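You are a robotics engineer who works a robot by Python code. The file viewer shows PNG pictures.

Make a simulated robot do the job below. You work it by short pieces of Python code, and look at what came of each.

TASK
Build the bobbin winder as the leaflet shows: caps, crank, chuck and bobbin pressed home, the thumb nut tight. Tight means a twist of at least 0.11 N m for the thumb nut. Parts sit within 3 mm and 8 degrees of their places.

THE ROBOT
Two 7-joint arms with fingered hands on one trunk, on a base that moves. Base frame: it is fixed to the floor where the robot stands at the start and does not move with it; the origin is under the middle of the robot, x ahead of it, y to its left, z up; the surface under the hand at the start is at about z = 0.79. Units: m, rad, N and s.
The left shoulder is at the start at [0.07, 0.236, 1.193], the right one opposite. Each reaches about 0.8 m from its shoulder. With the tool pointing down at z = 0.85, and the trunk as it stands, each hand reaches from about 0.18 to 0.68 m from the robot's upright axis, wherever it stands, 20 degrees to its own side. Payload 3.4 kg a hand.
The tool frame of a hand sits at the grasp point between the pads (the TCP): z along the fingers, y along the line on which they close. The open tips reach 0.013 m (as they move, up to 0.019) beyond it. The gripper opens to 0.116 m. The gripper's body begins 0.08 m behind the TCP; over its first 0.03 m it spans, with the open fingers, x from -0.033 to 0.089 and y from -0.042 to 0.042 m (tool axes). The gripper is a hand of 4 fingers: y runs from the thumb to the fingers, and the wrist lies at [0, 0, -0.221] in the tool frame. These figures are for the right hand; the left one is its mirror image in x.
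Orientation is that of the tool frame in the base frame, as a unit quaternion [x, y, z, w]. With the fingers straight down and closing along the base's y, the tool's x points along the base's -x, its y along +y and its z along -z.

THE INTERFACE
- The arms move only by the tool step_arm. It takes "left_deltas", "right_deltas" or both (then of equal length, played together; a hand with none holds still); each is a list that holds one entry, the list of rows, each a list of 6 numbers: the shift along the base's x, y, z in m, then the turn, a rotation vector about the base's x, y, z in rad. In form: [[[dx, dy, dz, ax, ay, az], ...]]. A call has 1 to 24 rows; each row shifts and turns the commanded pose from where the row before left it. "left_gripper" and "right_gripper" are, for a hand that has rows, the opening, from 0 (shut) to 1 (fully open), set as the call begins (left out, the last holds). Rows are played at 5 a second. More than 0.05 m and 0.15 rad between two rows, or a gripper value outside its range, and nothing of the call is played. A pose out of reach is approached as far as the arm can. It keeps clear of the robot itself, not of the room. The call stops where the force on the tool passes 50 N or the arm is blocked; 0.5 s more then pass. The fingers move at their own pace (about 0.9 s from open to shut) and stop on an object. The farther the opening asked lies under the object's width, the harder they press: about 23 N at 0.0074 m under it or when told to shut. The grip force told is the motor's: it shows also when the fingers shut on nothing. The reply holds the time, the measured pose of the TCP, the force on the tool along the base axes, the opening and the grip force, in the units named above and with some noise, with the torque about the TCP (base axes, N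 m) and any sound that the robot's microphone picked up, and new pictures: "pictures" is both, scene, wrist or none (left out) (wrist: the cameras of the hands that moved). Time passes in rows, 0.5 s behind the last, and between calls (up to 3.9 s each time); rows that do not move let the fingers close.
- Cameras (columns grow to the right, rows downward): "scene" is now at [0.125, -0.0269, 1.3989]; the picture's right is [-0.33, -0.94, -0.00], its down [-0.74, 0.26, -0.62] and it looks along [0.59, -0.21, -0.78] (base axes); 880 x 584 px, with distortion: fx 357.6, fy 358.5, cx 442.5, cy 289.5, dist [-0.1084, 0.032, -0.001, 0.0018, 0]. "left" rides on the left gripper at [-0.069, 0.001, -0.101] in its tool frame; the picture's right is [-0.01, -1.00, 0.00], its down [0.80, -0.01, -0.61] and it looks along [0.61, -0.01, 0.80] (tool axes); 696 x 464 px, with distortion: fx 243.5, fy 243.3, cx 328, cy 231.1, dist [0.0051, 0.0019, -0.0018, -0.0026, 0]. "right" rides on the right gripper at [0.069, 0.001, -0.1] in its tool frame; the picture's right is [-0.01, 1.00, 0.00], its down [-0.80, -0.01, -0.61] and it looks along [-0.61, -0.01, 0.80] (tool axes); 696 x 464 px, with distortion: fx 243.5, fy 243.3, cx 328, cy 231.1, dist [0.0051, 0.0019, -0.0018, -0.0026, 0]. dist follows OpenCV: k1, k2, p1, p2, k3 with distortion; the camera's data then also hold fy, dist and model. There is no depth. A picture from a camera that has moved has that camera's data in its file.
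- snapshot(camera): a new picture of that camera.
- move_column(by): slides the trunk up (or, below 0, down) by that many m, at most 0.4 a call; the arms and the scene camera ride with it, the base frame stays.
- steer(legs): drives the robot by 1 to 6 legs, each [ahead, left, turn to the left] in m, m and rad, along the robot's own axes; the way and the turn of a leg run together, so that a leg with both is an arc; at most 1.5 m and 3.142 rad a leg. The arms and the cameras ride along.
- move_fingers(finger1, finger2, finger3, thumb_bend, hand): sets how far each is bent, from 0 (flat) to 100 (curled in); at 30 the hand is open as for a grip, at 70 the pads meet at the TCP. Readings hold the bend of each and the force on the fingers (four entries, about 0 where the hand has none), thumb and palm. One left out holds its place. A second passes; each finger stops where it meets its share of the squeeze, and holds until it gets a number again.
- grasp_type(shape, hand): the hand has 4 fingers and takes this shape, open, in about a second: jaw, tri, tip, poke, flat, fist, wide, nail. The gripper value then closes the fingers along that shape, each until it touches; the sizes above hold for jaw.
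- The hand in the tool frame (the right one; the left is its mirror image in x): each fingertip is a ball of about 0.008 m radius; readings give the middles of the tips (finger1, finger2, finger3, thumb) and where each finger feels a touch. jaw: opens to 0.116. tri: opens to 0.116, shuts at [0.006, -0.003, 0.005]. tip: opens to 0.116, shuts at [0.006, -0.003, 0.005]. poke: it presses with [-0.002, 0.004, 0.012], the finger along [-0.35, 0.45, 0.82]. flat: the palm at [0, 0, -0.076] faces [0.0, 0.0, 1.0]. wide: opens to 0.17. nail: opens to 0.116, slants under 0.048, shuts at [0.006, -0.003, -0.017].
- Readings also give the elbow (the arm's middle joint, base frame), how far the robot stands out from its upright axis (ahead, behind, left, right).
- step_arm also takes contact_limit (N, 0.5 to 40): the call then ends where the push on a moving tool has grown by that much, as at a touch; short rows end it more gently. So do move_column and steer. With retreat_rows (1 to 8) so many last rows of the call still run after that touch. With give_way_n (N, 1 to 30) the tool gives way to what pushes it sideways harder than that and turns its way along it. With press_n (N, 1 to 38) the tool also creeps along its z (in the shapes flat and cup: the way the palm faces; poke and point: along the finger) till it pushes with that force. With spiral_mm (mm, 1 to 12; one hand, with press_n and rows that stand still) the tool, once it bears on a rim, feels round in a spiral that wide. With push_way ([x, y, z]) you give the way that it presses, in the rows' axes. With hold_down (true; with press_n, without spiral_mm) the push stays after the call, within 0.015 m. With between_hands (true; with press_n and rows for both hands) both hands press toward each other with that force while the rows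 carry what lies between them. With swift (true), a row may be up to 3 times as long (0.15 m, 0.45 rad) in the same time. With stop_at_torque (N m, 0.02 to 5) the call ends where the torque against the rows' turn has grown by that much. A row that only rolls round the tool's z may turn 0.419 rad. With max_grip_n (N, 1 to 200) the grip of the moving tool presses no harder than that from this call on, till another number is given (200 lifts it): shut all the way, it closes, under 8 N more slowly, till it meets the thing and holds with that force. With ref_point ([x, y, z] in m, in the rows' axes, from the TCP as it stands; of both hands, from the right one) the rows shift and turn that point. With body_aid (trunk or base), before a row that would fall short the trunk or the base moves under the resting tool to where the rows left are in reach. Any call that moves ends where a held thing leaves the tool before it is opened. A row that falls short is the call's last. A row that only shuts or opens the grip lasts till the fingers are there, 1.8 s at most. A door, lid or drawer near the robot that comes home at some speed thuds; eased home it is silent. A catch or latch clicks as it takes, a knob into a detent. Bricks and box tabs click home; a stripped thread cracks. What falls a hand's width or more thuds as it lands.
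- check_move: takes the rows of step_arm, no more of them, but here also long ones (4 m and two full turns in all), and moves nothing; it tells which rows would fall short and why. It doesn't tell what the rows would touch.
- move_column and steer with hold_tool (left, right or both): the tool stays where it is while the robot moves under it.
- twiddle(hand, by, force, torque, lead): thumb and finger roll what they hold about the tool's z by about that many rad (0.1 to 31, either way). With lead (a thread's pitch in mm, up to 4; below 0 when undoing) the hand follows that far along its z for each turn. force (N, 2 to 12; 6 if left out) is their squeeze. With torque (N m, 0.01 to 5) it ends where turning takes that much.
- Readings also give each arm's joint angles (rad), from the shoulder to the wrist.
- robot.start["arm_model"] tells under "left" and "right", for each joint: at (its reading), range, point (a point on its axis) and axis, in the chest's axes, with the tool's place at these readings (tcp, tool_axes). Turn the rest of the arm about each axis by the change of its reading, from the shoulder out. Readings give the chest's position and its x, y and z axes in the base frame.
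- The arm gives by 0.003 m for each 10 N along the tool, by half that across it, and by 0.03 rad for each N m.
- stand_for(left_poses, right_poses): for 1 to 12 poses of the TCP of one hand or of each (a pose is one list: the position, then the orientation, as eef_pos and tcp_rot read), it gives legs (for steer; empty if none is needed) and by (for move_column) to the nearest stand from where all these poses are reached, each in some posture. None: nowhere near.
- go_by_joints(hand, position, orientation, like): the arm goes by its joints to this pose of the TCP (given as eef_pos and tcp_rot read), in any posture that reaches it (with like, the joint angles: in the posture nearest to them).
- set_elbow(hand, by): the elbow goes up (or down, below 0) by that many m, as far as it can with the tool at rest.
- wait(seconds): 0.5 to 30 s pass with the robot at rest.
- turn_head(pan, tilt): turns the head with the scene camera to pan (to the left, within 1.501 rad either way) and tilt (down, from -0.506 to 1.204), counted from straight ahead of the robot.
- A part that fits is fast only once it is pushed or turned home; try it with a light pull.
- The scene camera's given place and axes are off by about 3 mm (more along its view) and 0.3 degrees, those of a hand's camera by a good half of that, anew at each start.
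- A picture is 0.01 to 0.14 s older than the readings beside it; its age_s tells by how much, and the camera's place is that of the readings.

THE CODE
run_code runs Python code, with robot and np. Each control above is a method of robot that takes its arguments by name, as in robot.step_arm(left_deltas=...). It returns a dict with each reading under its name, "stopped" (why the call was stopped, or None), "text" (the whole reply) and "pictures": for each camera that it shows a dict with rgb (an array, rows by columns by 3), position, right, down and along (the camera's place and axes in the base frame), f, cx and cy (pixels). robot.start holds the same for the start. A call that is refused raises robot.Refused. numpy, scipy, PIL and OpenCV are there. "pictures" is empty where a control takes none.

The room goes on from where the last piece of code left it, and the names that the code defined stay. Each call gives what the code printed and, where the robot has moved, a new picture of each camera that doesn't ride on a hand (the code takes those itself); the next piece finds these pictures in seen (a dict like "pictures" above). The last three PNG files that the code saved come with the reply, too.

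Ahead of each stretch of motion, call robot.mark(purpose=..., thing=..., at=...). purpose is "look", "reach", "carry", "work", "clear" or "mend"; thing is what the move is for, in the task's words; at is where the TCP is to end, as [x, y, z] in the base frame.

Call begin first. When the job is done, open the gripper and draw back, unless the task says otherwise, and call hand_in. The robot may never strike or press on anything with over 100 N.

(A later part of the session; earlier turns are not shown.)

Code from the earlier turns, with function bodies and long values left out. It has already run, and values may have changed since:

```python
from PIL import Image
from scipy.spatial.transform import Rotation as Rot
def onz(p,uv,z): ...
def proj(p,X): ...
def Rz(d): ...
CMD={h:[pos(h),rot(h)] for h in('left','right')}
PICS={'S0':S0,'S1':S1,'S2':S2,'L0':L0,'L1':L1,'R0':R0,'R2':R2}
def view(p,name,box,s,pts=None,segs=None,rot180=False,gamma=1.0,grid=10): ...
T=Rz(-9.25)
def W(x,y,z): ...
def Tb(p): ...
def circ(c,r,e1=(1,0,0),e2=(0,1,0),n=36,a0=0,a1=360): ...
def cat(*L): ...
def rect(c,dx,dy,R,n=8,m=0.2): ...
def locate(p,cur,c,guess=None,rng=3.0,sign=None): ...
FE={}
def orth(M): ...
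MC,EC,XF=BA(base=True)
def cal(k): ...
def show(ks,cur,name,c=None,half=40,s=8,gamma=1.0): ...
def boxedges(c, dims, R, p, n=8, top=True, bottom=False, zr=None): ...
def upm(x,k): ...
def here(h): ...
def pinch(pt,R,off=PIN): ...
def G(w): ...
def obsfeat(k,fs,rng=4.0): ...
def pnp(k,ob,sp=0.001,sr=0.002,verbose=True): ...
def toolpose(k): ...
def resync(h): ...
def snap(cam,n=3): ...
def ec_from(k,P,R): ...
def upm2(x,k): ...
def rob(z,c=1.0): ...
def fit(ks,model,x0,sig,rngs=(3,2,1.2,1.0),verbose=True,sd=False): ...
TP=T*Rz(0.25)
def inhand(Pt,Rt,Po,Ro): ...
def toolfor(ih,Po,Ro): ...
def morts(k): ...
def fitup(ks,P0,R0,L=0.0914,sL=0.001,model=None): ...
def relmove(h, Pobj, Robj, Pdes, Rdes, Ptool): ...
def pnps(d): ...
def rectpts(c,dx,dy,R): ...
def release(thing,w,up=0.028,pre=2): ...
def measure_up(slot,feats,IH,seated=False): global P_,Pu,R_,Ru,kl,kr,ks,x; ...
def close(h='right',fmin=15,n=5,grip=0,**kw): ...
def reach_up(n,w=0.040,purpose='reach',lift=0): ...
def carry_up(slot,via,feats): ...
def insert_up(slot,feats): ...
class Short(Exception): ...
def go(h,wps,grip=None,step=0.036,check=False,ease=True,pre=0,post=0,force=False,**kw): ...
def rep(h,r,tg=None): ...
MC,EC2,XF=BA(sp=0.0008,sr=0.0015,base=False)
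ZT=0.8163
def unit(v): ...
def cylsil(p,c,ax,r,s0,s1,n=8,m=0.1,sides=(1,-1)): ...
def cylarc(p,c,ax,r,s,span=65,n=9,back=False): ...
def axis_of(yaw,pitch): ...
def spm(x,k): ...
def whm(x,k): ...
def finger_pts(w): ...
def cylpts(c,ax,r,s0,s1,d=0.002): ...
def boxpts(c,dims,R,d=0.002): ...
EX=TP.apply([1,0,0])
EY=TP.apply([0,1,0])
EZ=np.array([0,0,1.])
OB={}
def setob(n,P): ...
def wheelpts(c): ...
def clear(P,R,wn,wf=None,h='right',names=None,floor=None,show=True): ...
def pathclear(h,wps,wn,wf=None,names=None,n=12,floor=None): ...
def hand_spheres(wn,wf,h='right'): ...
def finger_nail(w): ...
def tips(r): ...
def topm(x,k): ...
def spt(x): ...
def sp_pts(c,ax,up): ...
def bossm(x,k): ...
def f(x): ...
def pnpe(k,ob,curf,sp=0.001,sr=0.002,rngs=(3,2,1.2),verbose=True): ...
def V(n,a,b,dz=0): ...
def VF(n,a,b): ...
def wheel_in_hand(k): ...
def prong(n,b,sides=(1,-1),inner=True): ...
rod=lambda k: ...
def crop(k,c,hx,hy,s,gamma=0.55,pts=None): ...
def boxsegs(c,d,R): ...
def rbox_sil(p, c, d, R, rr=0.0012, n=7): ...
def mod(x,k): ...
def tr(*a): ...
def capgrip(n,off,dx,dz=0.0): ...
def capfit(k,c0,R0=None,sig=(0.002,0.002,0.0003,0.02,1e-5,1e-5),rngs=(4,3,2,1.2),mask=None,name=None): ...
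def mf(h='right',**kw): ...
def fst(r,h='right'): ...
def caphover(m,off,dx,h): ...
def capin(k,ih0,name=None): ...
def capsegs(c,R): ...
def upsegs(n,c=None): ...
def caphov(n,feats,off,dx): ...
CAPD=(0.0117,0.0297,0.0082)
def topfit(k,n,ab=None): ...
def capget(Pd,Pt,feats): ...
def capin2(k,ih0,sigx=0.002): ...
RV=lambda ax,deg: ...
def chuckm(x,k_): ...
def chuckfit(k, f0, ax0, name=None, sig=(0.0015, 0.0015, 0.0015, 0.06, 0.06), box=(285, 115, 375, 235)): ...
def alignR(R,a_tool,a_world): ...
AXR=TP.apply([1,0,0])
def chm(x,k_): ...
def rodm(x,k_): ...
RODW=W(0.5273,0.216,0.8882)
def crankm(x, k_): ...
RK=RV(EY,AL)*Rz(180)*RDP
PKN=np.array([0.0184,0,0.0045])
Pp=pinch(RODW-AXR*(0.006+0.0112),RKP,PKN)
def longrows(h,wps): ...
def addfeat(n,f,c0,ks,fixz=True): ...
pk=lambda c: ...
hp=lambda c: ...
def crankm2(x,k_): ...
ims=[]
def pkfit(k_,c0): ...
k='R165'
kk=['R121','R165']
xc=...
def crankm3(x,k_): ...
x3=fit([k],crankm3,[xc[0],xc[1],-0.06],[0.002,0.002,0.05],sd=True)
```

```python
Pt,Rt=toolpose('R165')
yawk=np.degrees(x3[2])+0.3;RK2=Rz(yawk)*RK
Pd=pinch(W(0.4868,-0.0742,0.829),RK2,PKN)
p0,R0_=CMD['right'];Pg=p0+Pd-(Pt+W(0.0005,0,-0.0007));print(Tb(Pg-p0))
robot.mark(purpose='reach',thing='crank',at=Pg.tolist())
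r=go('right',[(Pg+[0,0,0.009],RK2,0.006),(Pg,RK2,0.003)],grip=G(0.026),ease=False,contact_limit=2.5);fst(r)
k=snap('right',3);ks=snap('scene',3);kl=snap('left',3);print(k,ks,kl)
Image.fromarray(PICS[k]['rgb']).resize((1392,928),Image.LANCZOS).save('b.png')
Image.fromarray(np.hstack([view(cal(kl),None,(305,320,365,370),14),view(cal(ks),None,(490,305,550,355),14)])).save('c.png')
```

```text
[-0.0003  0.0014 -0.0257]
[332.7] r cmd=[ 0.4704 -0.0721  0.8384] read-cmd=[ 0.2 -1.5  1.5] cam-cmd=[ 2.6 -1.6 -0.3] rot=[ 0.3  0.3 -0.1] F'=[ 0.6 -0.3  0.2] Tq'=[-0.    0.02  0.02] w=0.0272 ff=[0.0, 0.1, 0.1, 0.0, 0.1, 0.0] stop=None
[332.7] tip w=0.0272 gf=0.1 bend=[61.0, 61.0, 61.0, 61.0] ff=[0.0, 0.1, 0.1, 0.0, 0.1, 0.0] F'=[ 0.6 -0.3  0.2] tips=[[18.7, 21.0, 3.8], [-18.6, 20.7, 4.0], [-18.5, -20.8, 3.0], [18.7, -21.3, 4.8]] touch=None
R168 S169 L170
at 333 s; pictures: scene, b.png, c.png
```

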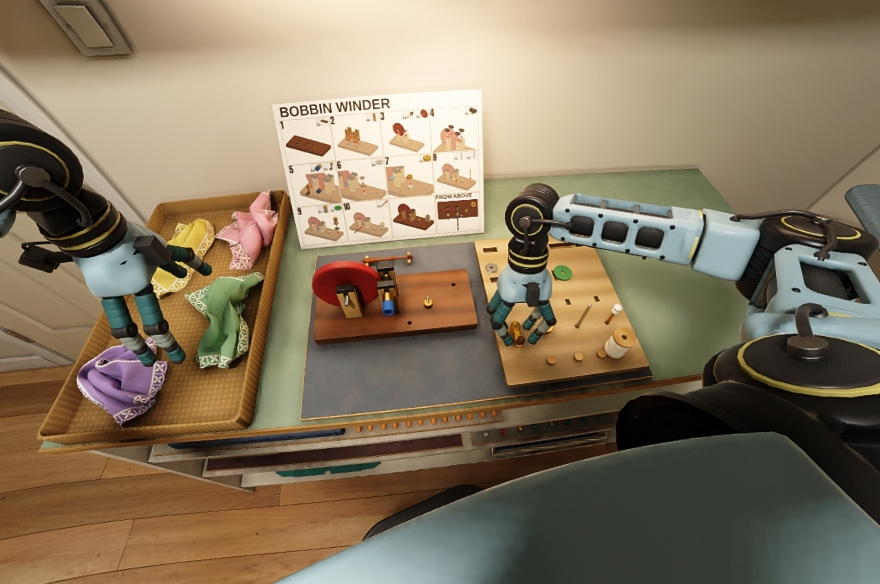

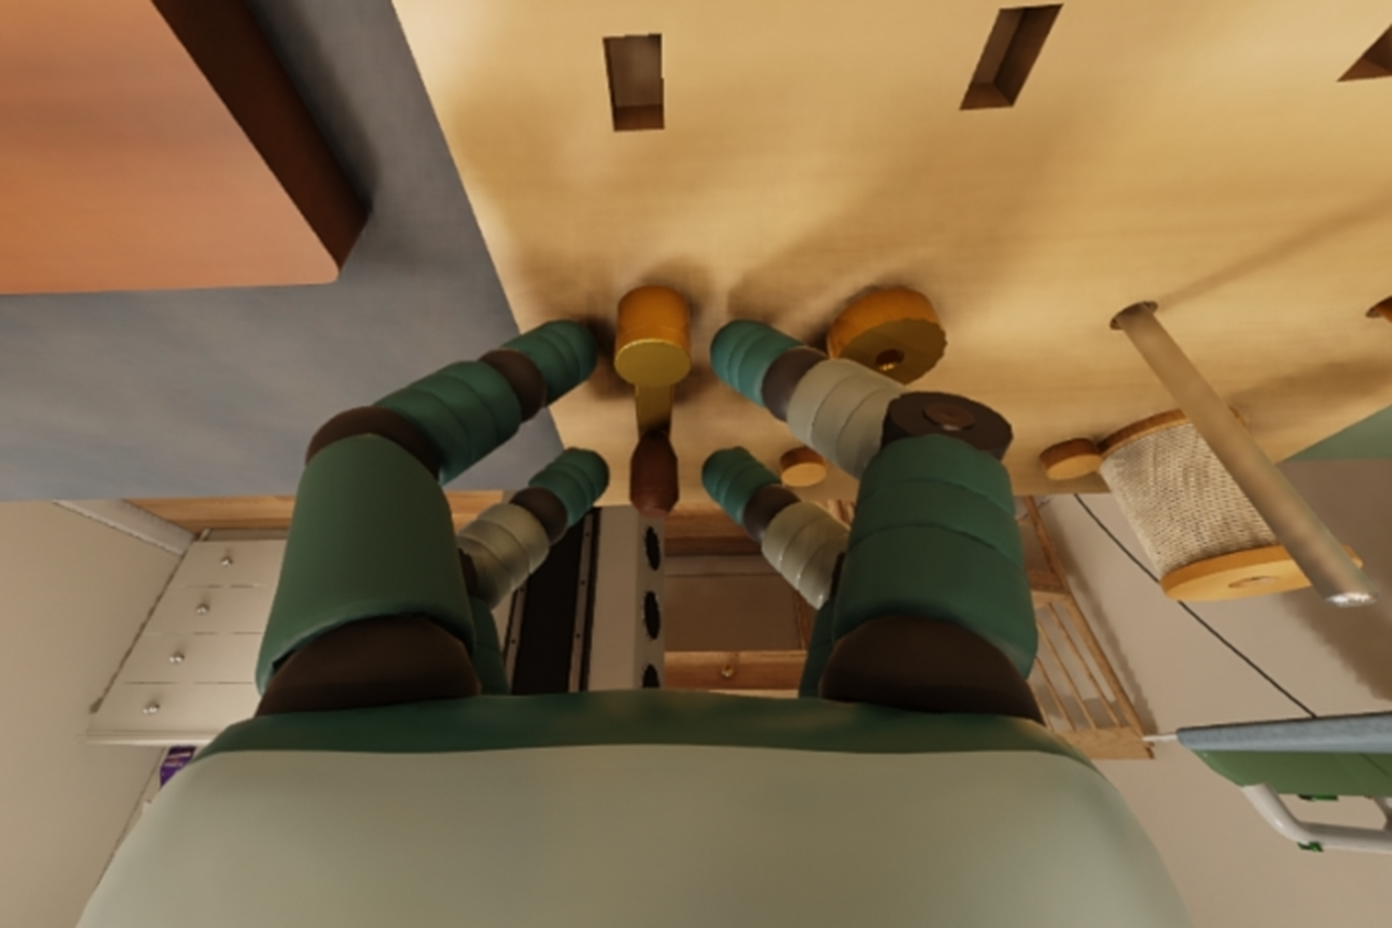

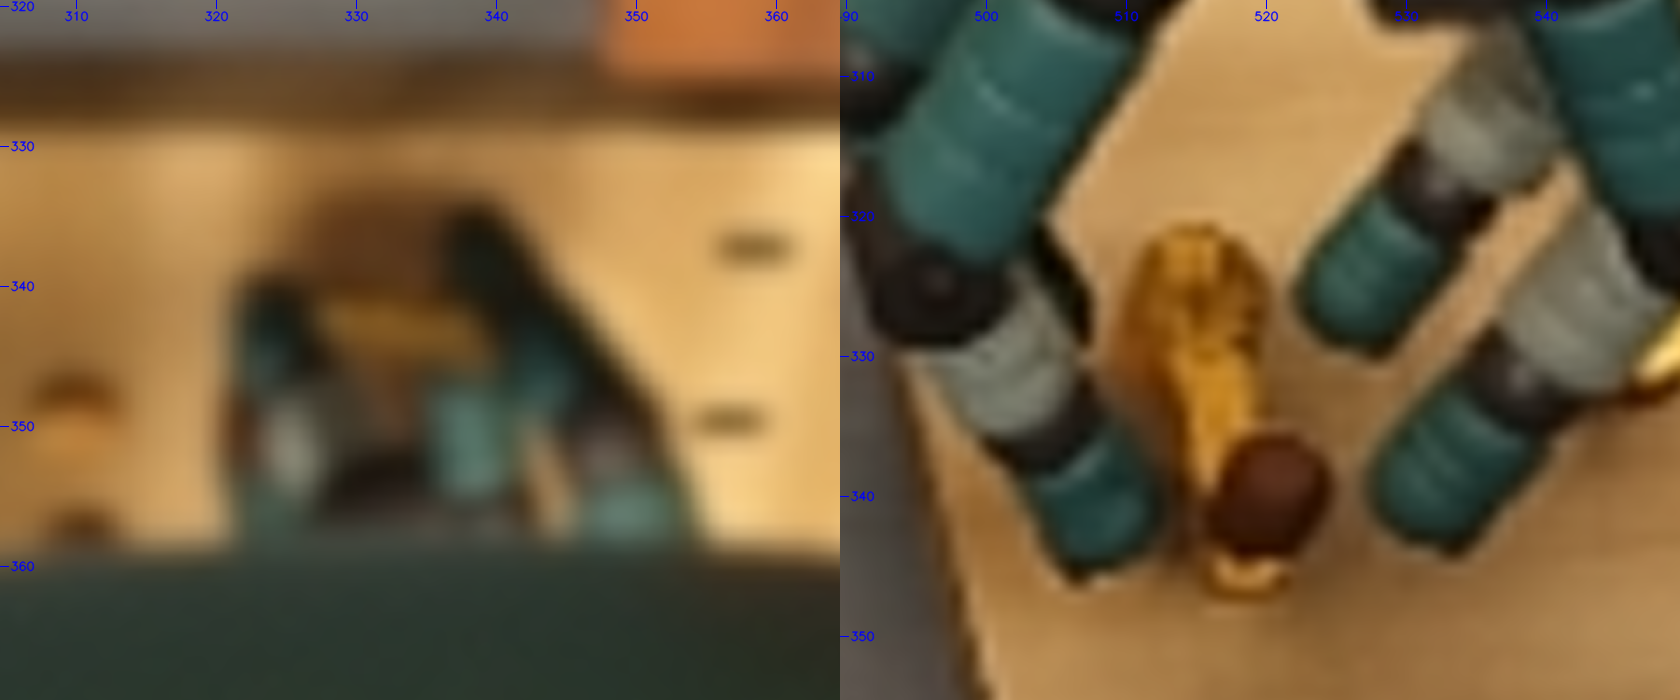

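```python
k='R168'
ob=obsfeat(k,['pk1','pk2'],rng=5);ob['nut']=np.array([444.5,178.8]);print(ob)
pnp(k,{n:u for n,u in ob.items() if n!='nut'},sp=0.0015,sr=0.002);Pt,Rt=toolpose(k);print(Tb(Pt),'nut res',proj(cal(k),XF['nut'])[0]-ob['nut'])
def crankm4(x,k_):
    p=cal(k_);c=W(x[0],x[1],0);h=c+Rz(np.degrees(x[2])).apply(-EX)*x[5];d=unit(h-c);e=np.cross(EZ,d)
    return cat(circ(c+EZ*x[3],0.0088,d,e,16,45,315),cylsil(p,c,EZ,0.009,ZT+0.002,0.83,5),cylarc(p,c,EZ,0.009,ZT,60),cylarc(p,h,EZ,0.0033,x[4],70,7,back=True),cylsil(p,h,EZ,0.0066,0.842,0.848,3))
x4=fit([k,'R165'],crankm4,[0.4868,-0.0742,-0.05,0.834,0.8545,0.0358],[0.002,0.002,0.05,0.001,0.002,0.0004],sd=True);print(x4,np.degrees(x4[2]))
x4=fit([k],crankm4,x4,[0.002,0.002,0.05,0.0005,0.001,0.0001],sd=True);print(x4,np.degrees(x4[2]))
hub=W(x4[0],x4[1],0);hnd=hub+Rz(np.degrees(x4[2])).apply(-EX)*x4[5]
for nm,off,c in(('near',PKN,hub),('far',np.array([-0.0187,0,0.0042]),hnd)):
    q=Pt+Rt.apply(off);print(nm,Tb(q),'rel',(Tb(q-c)*1000).round(1)[:2])
view(cal(k),'c.png',(270,130,385,270),8,gamma=0.6,pts=np.vstack([crankm4(x4,k)[0],Pt+Rt.apply([[0.0187,0.021,0.004],[0.0187,-0.021,0.004],[-0.0187,0.021,0.004],[-0.0187,-0.021,0.004]])]));None
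```

```text
{'pk1': array([318.2582,  52.9486]), 'pk2': array([496.1061,  45.3468]), 'nut': array([444.5, 178.8])}
R168 pnp shift T-frame mm [ 1.46 -0.08  2.78] deg [ 0.04 -0.    0.14] {'pk1': [-0.1, 3.0], 'pk2': [0.1, -0.4]}
[ 0.4745 -0.074   0.8408] nut res [-4.3611  2.2572]
med res px 0.31 n 77 sd [0.15 0.09 5.65 0.31 0.38 0.39]
[ 0.487  -0.0743 -0.0526  0.8341  0.8543  0.0357] -3.015542879584636
med res px 0.37 n 32 sd [0.28 0.14 8.9  0.36 0.36 0.1 ]
[ 0.4879 -0.0742 -0.0414  0.8341  0.8553  0.0357] -2.3701200325376384
near [ 0.4901 -0.0746  0.8302] rel [ 2.3 -0.4]
far [ 0.4555 -0.0732  0.8434] rel [ 3.3 -0.4]
at 333 s; pictures: c.png
```

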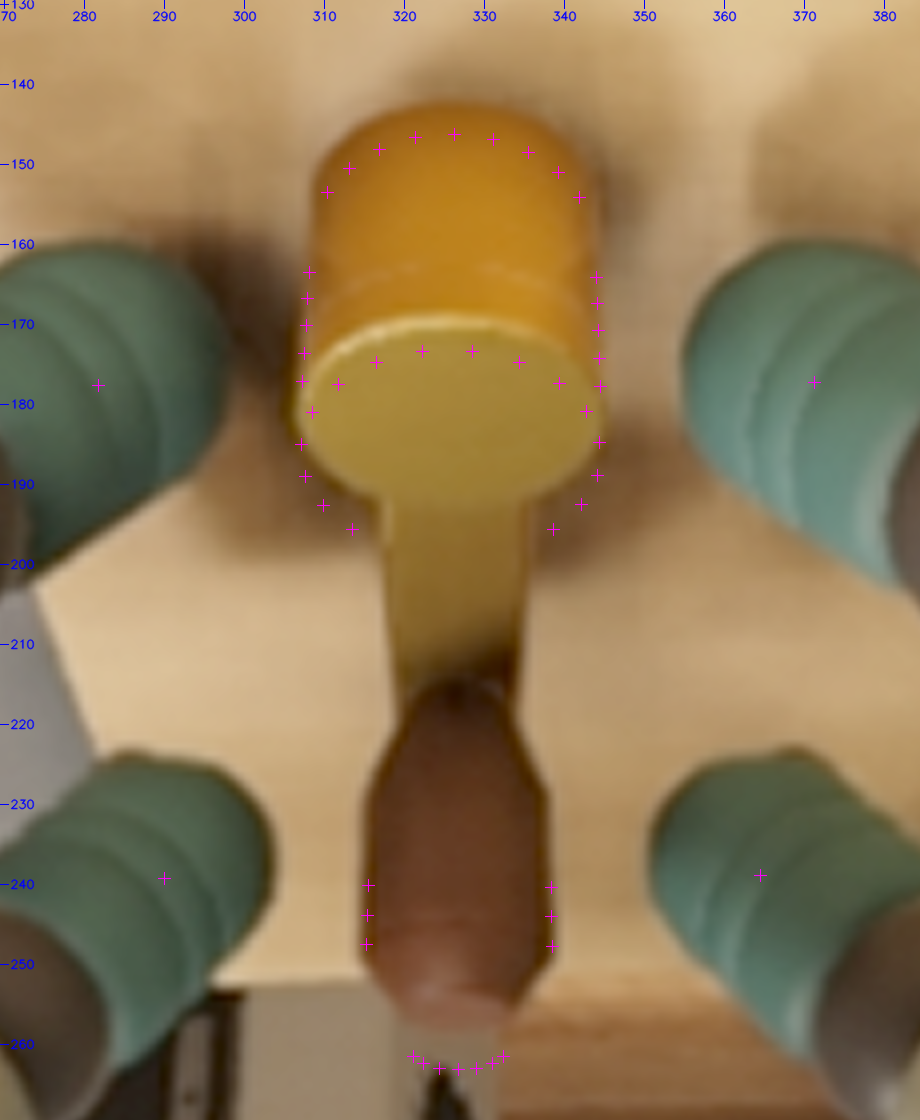

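```python
def addcorners(n):
    for nm,a,b in(('a',1,1),('b',1,-1),('c',-1,-1),('d',-1,1)): XF[n+nm]=XF[n]+TP.apply([a*0.0065,b*0.0044,0])
for n in('pk1','pk2','pk3'): addcorners(n)
ob={'pk1a':(301.3,18.3),'pk1b':(330.3,16.3),'pk1c':(331.8,63.8),'pk1d':(306.3,65.3),'pk2a':(501.3,3.8),'pk2b':(531.3,1.8),'pk2c':(506.3,52.8),'pk2d':(479.8,54.8),'pk3d':(669.3,40),'nut':(444.5,178.8)}
ob={n:np.array(u) for n,u in ob.items()}
pnp(k,ob,sp=0.003,sr=0.002)
cur=lambda p:cat(*[rect(XF[n],0.013,0.0088,TP,5) for n in('pk1','pk2')])
pnpe(k,{'nut':ob['nut'],'pk3d':ob['pk3d']},cur,sp=0.003,sr=0.002,rngs=(2,1.5,1.2))
Pt,Rt=toolpose(k);print(Tb(Pt),np.degrees(Tb((Rt*RK2.inv()).as_rotvec())),'read',Tb(PICS[k]['_read'][0]))
x4=fit([k],crankm4,[0.4868,-0.0742,-0.05,0.834,0.8545,0.0358],[0.002,0.002,0.05,0.001,0.002,0.0001],rngs=(5,4,3,2,1.2),sd=True);print(x4,np.degrees(x4[2]))
hub=W(x4[0],x4[1],0);hnd=hub+Rz(np.degrees(x4[2])).apply(-EX)*x4[5]
for nm,off,c in(('near',PKN,hub),('far',np.array([-0.0187,0,0.0042]),hnd)):
    q=Pt+Rt.apply(off);print(nm,Tb(q),'rel',(Tb(q-c)*1000).round(1)[:2])
view(cal(k),'c.png',(270,0,560,270),5,gamma=0.6,pts=np.vstack([crankm4(x4,k)[0],cur(0)[0]]));None
```

```text
R168 pnp shift T-frame mm [-2.62  0.14  2.45] deg [-0.03 -0.05  0.08] {'pk1a': [0.1, 0.1], 'pk1b': [-0.6, 0.2], 'pk1c': [-0.2, 0.1], 'pk1d': [0.6, -0.0], 'pk2a': [-0.4, 0.2], 'pk2b': [0.4, -0.4], 'pk2c': [0.1, 0.1], 'pk2d': [0.2, -0.1], 'pk3d': [0.1, 0.1], 'nut': [-0.9, -3.2]}
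R168 shift [-2.63 -0.03  2.43] {'nut': [-1.0, -3.2], 'pk3d': [0.1, -0.0]} edge res 0.16
[ 0.4705 -0.0738  0.8404] [ 0.2466  0.211  -0.0502] read [ 0.4707 -0.0736  0.8399]
med res px 0.25 n 48 sd [0.17 0.1  6.72 0.3  0.23 0.1 ]
[ 0.4868 -0.0742 -0.0503  0.8335  0.8533  0.0358] -2.8848126861822263
near [ 0.4862 -0.0745  0.8298] rel [-0.7 -0.3]
far [ 0.4515 -0.073   0.8429] rel [ 0.4 -0.5]
at 333 s; pictures: c.png
```

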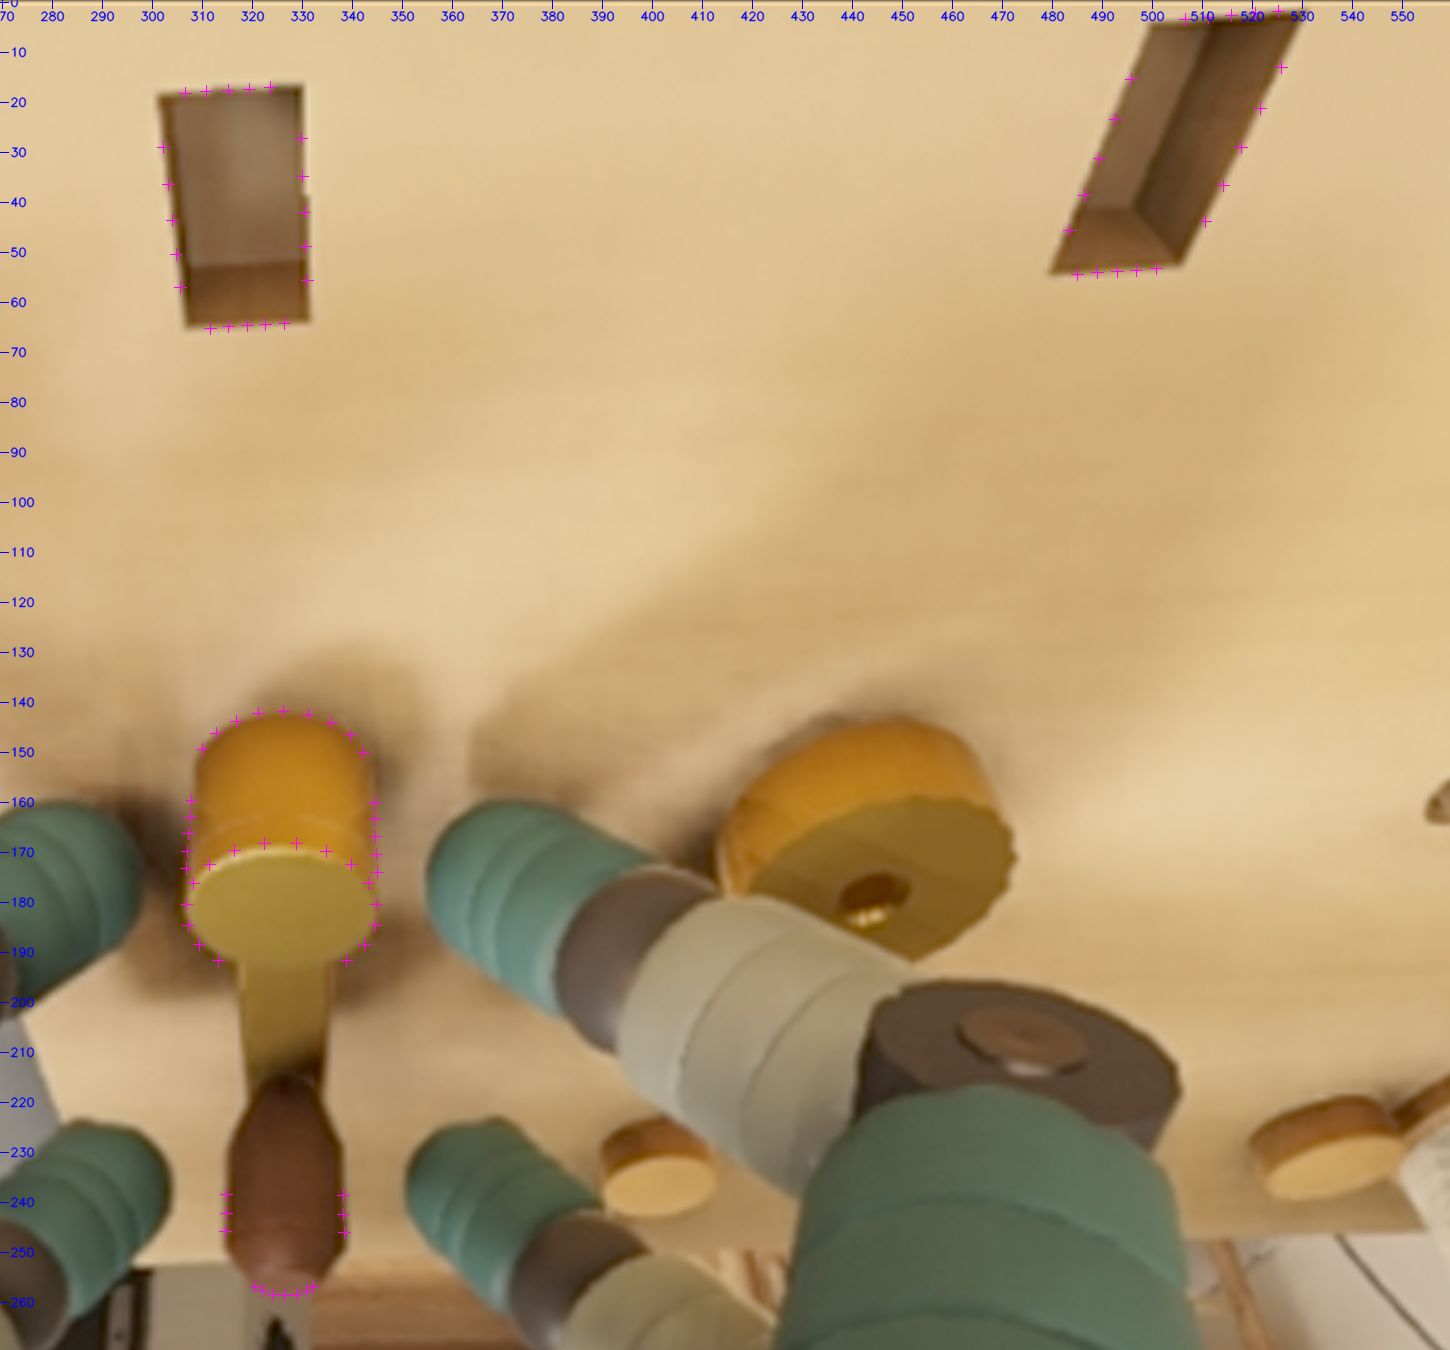

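```python
r=go('right',[],grip=0,pre=7,max_grip_n=14);fst(r)
kk_=snap('right',2);pnpe(kk_,{},cur,sp=0.003,sr=0.002,rngs=(3,2,1.2)) if EC.__setitem__(kk_,EC['R168']) is None else None
Pt,Rt=toolpose(kk_);print(Tb(Pt))
x5=fit([kk_],crankm4,x4,[0.002,0.002,0.05,1e-5,1e-5,1e-5],rngs=(3,2,1.2),sd=True);print(x5,np.degrees(x5[2]))
IHK=inhand(Pt,Rt,W(x5[0],x5[1],x5[3]-0.0177),Rz(np.degrees(x5[2]))*T);print((IHK[0]*1000).round(1))
view(cal(kk_),'a.png',(270,130,385,270),7,gamma=0.6,pts=crankm4(x5,kk_)[0])
ff=r['right_finger forces']
if ff[0]>3 and ff[4]>3:
    p0,R0_=CMD['right']
    robot.mark(purpose='carry',thing='crank',at=Pp.tolist())
    r=go('right',[(p0+[0,0,0.016],R0_,0.005)],ease=False);fst(r)
    k2=snap('right',2);view(cal(k2),'b.png',(270,130,385,270),7,gamma=0.6)
```

```text
[334.7] r cmd=[ 0.4704 -0.0721  0.8384] read-cmd=[ 0.3 -1.   1.1] cam-cmd=[ 2.6 -1.1 -0.7] rot=[ 0.3  0.3 -0.1] F'=[-1.6  1.1  0.4] Tq'=[0.01 0.01 0.  ] w=0.0126 ff=[12.0, 12.0, 12.3, 0.0, 13.1, 0.0] stop=None
[334.7] tip w=0.0126 gf=14.1 bend=[66.0, 67.0, 67.0, 65.0] ff=[12.0, 12.0, 12.3, 0.0, 13.1, 0.0] F'=[-1.6  1.1  0.4] tips=[[19.1, 14.9, 4.2], [-19.1, 12.1, 3.7], [-19.5, -11.6, 4.0], [18.2, -14.2, 4.3]] touch=[[0.0193, 0.0099, 0.0042], [-0.0186, 0.0073, 0.0042], [-0.0186, -0.0073, 0.0047], [0.019, -0.0077, 0.0034]]
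R171 shift [-2.43 -0.06  2.54] {} edge res 0.14
[ 0.4706 -0.0734  0.8402]
med res px 0.33 n 40 sd [0.15 0.14 8.3  0.01 0.01 0.01]
[ 0.4867 -0.0743 -0.048   0.8335  0.8533  0.0358] -2.752711989901698
[23.6  0.4 17.3]
[336.0] r cmd=[ 0.4704 -0.0721  0.8544] read-cmd=[-0.3 -1.4 -0.4] cam-cmd=[ 2.6 -0.9 -0.2] rot=[ 0.3  0.3 -0.1] F'=[-0.3 -1.   0.1] Tq'=[-0.01 -0.02  0.02] w=0.0127 ff=[12.6, 12.1, 12.3, 0.1, 12.5, 0.0] stop=None
[336.0] tip w=0.0127 gf=13.8 bend=[66.0, 67.0, 67.0, 66.0] ff=[12.6, 12.1, 12.3, 0.1, 12.5, 0.0] F'=[-0.3 -1.   0.1] tips=[[19.1, 14.9, 4.2], [-19.1, 12.1, 3.7], [-19.5, -11.6, 4.0], [18.6, -13.3, 3.6]] touch=[[0.0192, 0.0104, 0.0039], [-0.0195, 0.0073, 0.0032], [-0.0189, -0.0075, 0.0048], [0.0198, -0.0083, 0.0043]]
at 336 s; pictures: scene, a.png, b.png
```

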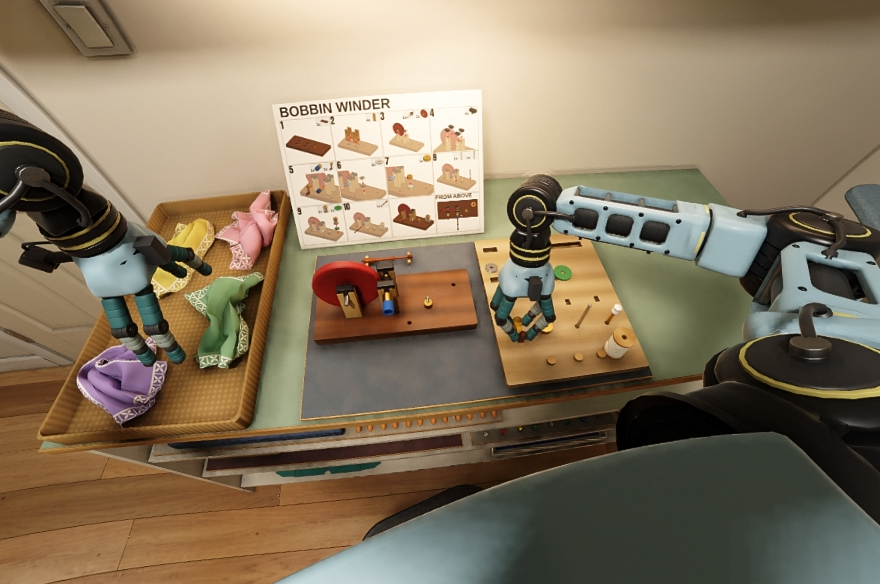

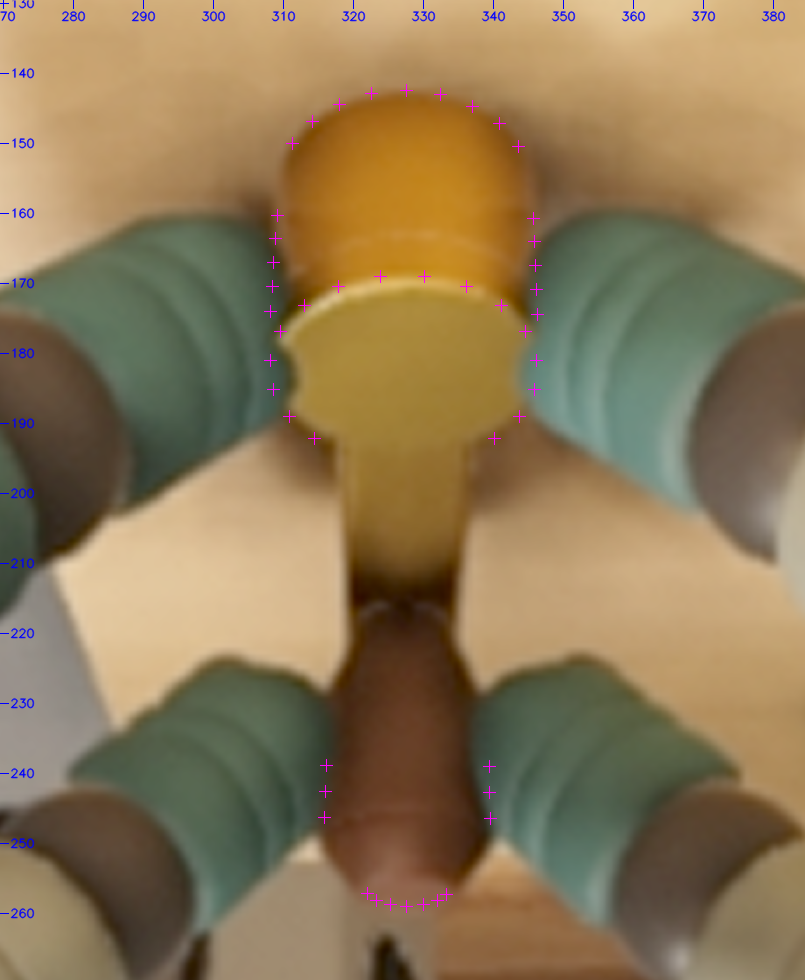

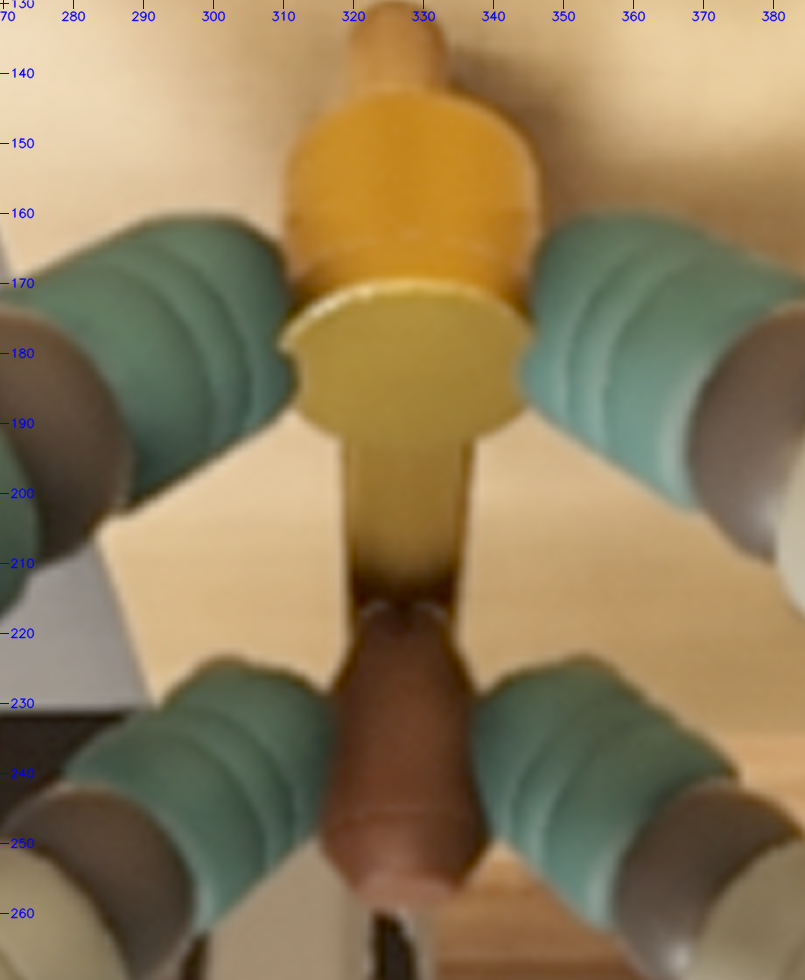

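```python
OB.pop('crank',None);setob('peg',cylpts(W(0.4868,-0.0742,0),EZ,0.004,ZT,ZT+0.012))
ROK=RV(TP.apply([0,1,0]),-90)*TP
IHK=(IHK[0]+[0,0.0003,0],IHK[1])
PH,RKP=toolfor(IHK,RODW-AXR*0.007,ROK)
p0,R0_=CMD['right']
wps=[(p0+W(0,0.002,0.018),R0_,0.012),(W(0.462,0.02,0.895),RV(EY,-25)*R0_,0.03),(PH+W(-0.03,-0.02,0.008),RV(EY,8)*RKP,0.03),(PH,RKP,0.012)]
print(pathclear('right',wps,0.013,0.008))
robot.mark(purpose='carry',thing='crank',at=PH.tolist())
r=go('right',wps,post=1);fst(r);print(r['right_joint angles'])
kr=snap('right',2);kl=snap('left',2);ks=snap('scene',2);print(kr,kl,ks)
Image.fromarray(PICS[kr]['rgb']).resize((1392,928),Image.LANCZOS).save('b.png')
Image.fromarray(np.hstack([view(cal(kl),None,(325,235,415,325),10),view(cal(ks),None,(305,270,395,360),10)])).save('c.png')
```

```text
{'peg': 9.5, 'wheel': 14.9}
[340.3] r cmd=[0.4959 0.2163 0.8721] read-cmd=[-0.4  0.5 -0.3] cam-cmd=[1.2 0.8 1.8] rot=[ 0.2  0.1 -0.1] F'=[0.2 0.6 0.4] Tq'=[-0.03  0.02 -0.02] w=0.013 ff=[10.1, 7.6, 7.9, 0.0, 9.9, 0.0] stop=None
[340.3] tip w=0.013 gf=9.9 bend=[66.0, 67.0, 67.0, 65.0] ff=[10.1, 7.6, 7.9, 0.0, 9.9, 0.0] F'=[0.2 0.6 0.4] tips=[[19.1, 14.9, 4.2], [-19.1, 12.1, 3.7], [-19.5, -11.6, 4.0], [18.6, -13.3, 3.6]] touch=[[0.018, 0.0107, 0.0047], [-0.0188, 0.0065, 0.005], [-0.0206, -0.0068, 0.005], [0.0178, -0.0077, 0.0035]]
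[1.335, -0.065, -2.19, 1.735, -2.82, 1.927, 0.792]
R173 L174 S175
at 340 s; pictures: scene, b.png, c.png
```

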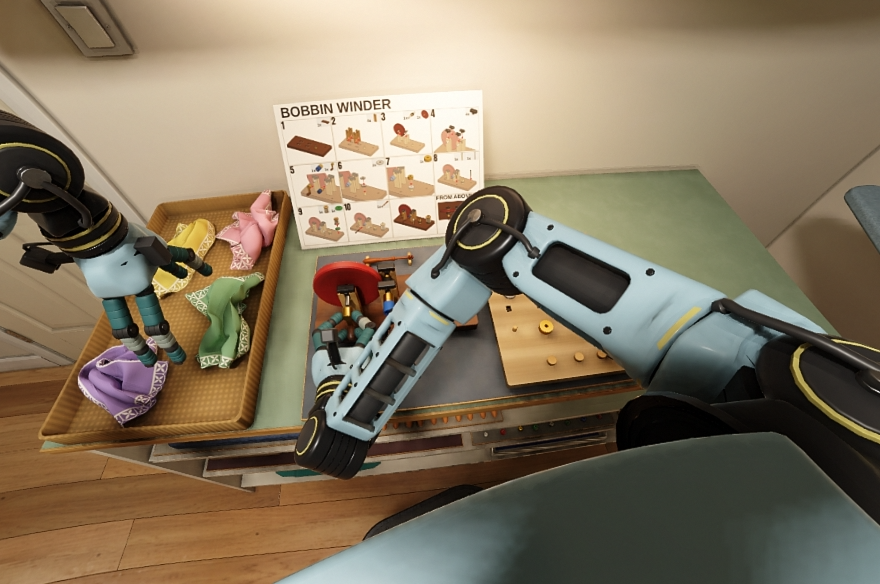

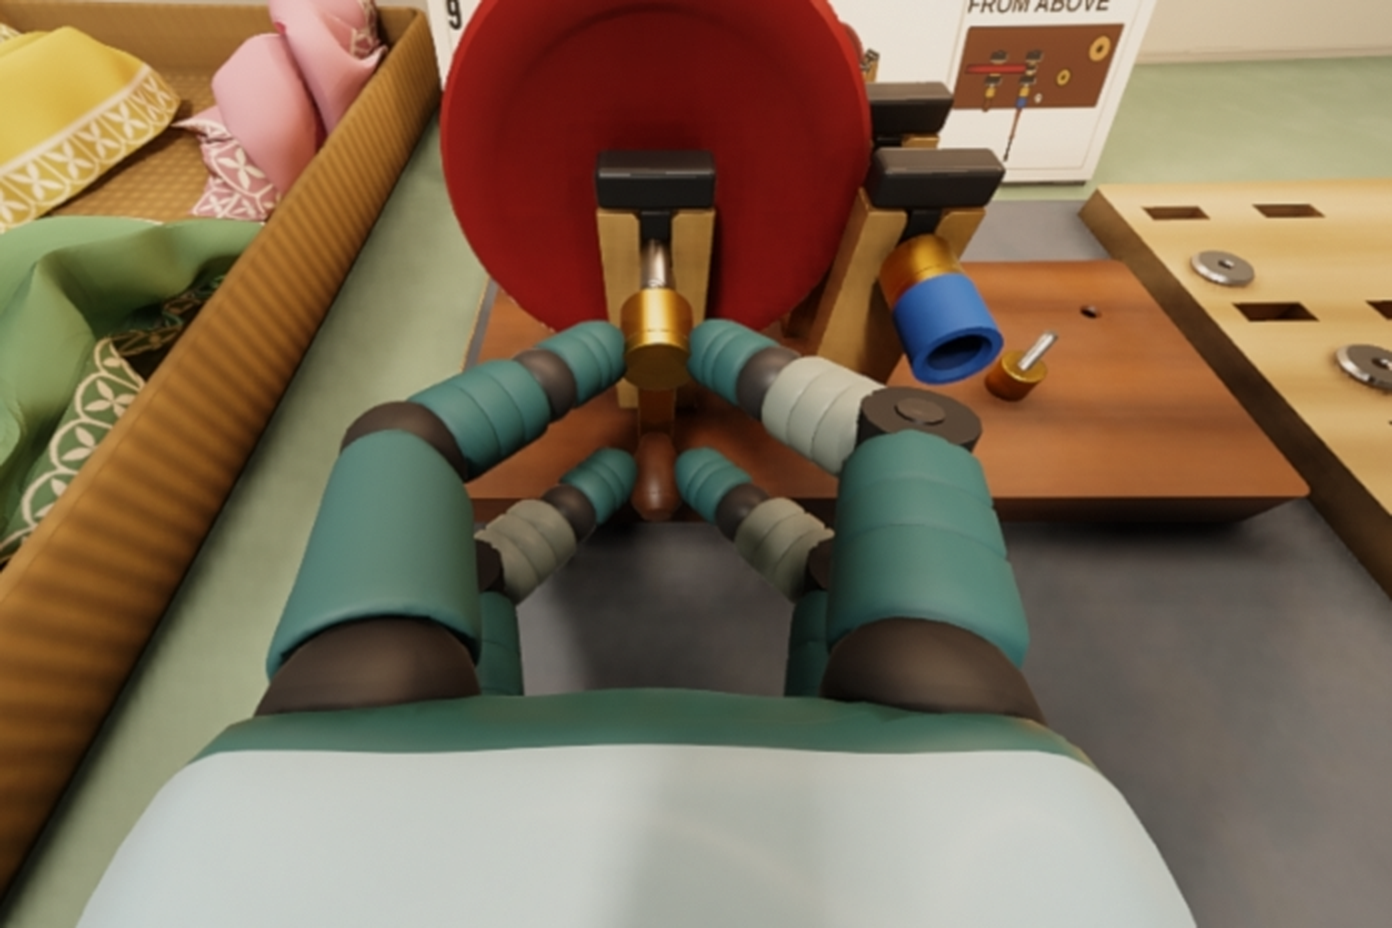

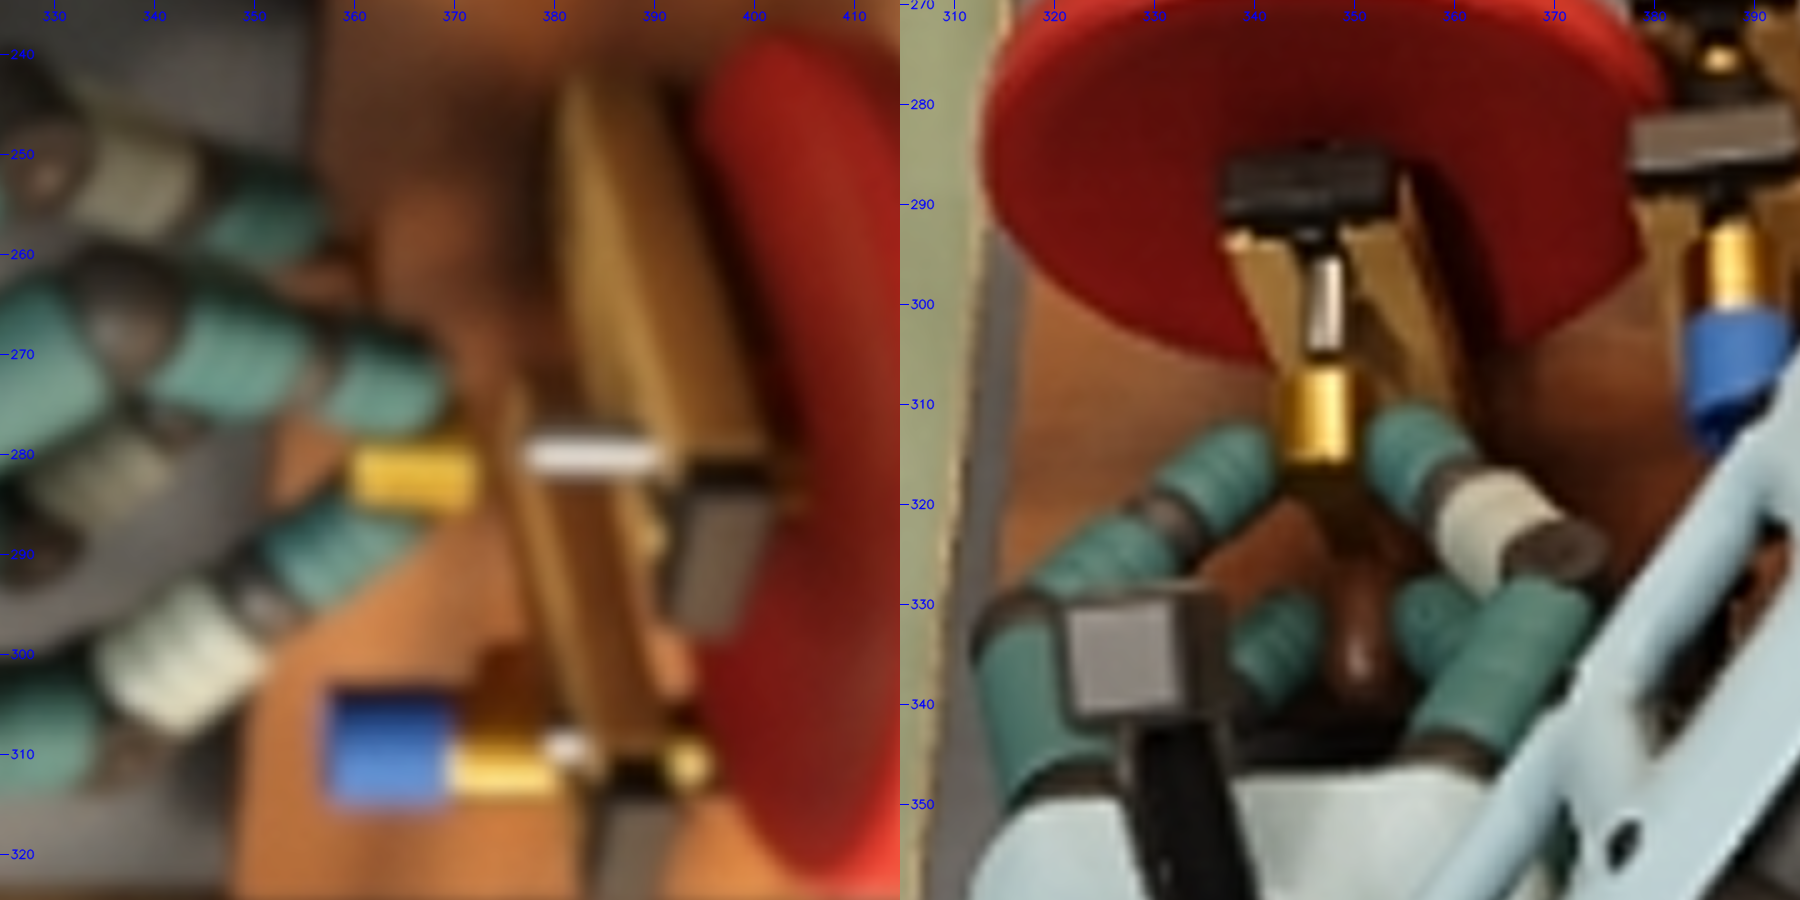

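```python
k='R173'
ob=obsfeat(k,['hS','washer2','tNL','tFL'],rng=6);print(ob)
pnp(k,ob,sp=0.002)
curf=lambda p:cat(rbox_sil(p,W(0.550,0.2158,0.9058),CAPD,TP,0.0011,7),rbox_sil(p,W(0.550,0.1470,0.9058),CAPD,TP,0.0011,7),cylsil(p,RODW,AXR,0.004,0.003,0.014,5))
cu=pnpe(k,ob,curf,sp=0.002,rngs=(4,3,2,1.2))
Pt,Rt=toolpose(k);print('tool',Tb(Pt),np.degrees(Tb((Rt*RKP.inv()).as_rotvec())))
def crankh(x,k_):
    p=cal(k_);Pt,Rt=toolpose(k_);R=Rt*IHK[1]*Rot.from_rotvec([x[3],x[4],x[5]]);c=Pt+Rt.apply(IHK[0])+R.apply(x[:3]);ez=R.apply([0,0,1]);d=R.apply([-1,0,0]);e=np.cross(ez,d);h=c+d*0.0358
    return cat(circ(c+ez*0.0177,0.0088,d,e,5,150,210),circ(c+ez*0.0177,0.0088,d,e,3,40,60),circ(c+ez*0.0177,0.0088,d,e,3,-60,-40),cylsil(p,c,ez,0.009,0.001,0.005,3),cylarc(p,c,ez,0.009,0.0,65),cylarc(p,h,ez,0.0033,0.0375,70,5,back=True),cylsil(p,h,ez,0.0066,0.0315,0.0335,2))
xa=fit(['R171'],crankh,np.zeros(6),[0.001,0.001,0.0002,0.01,0.01,0.02]);xb=fit([k],crankh,np.zeros(6),[0.001,0.001,0.0002,0.01,0.01,0.02]);print(xa,xb)
Ro=Rt*IHK[1];face=Pt+Rt.apply(IHK[0])+Ro.apply((xb-xa)[:3]*[1,1,1]-[0,0.0,0]);print('face',Tb(face),'rod',Tb(RODW),'axis',Tb(Ro.apply([0,0,-1])))
view(cal(k),'a.png',(270,60,540,270),6,gamma=0.6,pts=np.vstack([crankh(xb,k)[0],cu[0]]+[FE[n]['f'](XF[n])[0] for n in('boss',)]));None
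```

```text
{'hS': array([543.5969, 157.9407]), 'washer2': array([611.1792, 133.0725]), 'tNL': array([636.8103, 155.3943]), 'tFL': array([587.3826, 106.0483])}
R173 pnp shift T-frame mm [-0.57 -0.95 -0.9 ] deg [ 0.05 -0.01 -0.13] {'hS': [-0.1, -0.6], 'washer2': [0.1, -0.0], 'tNL': [-0.2, 0.4], 'tFL': [0.6, 0.1]}
R173 shift [-1.15 -0.95 -2.16] {'hS': [-0.0, -1.1], 'washer2': [0.1, -0.2], 'tNL': [-0.2, 0.2], 'tFL': [0.5, 0.0]} edge res 0.23
tool [0.4961 0.2159 0.8718] [ 0.0994  0.0053 -0.1549]
med res px 0.3 n 31 sd 
med res px 0.2 n 29 sd 
[-0.0002  0.0003  0.      0.0023  0.0026  0.0024] [-0.0009  0.0001  0.0001 -0.0011 -0.0017  0.0034]
face [0.5205 0.2152 0.8873] rod [0.5273 0.216  0.8882] axis [ 1.      0.0017 -0.0001]
at 340 s; pictures: a.png
```

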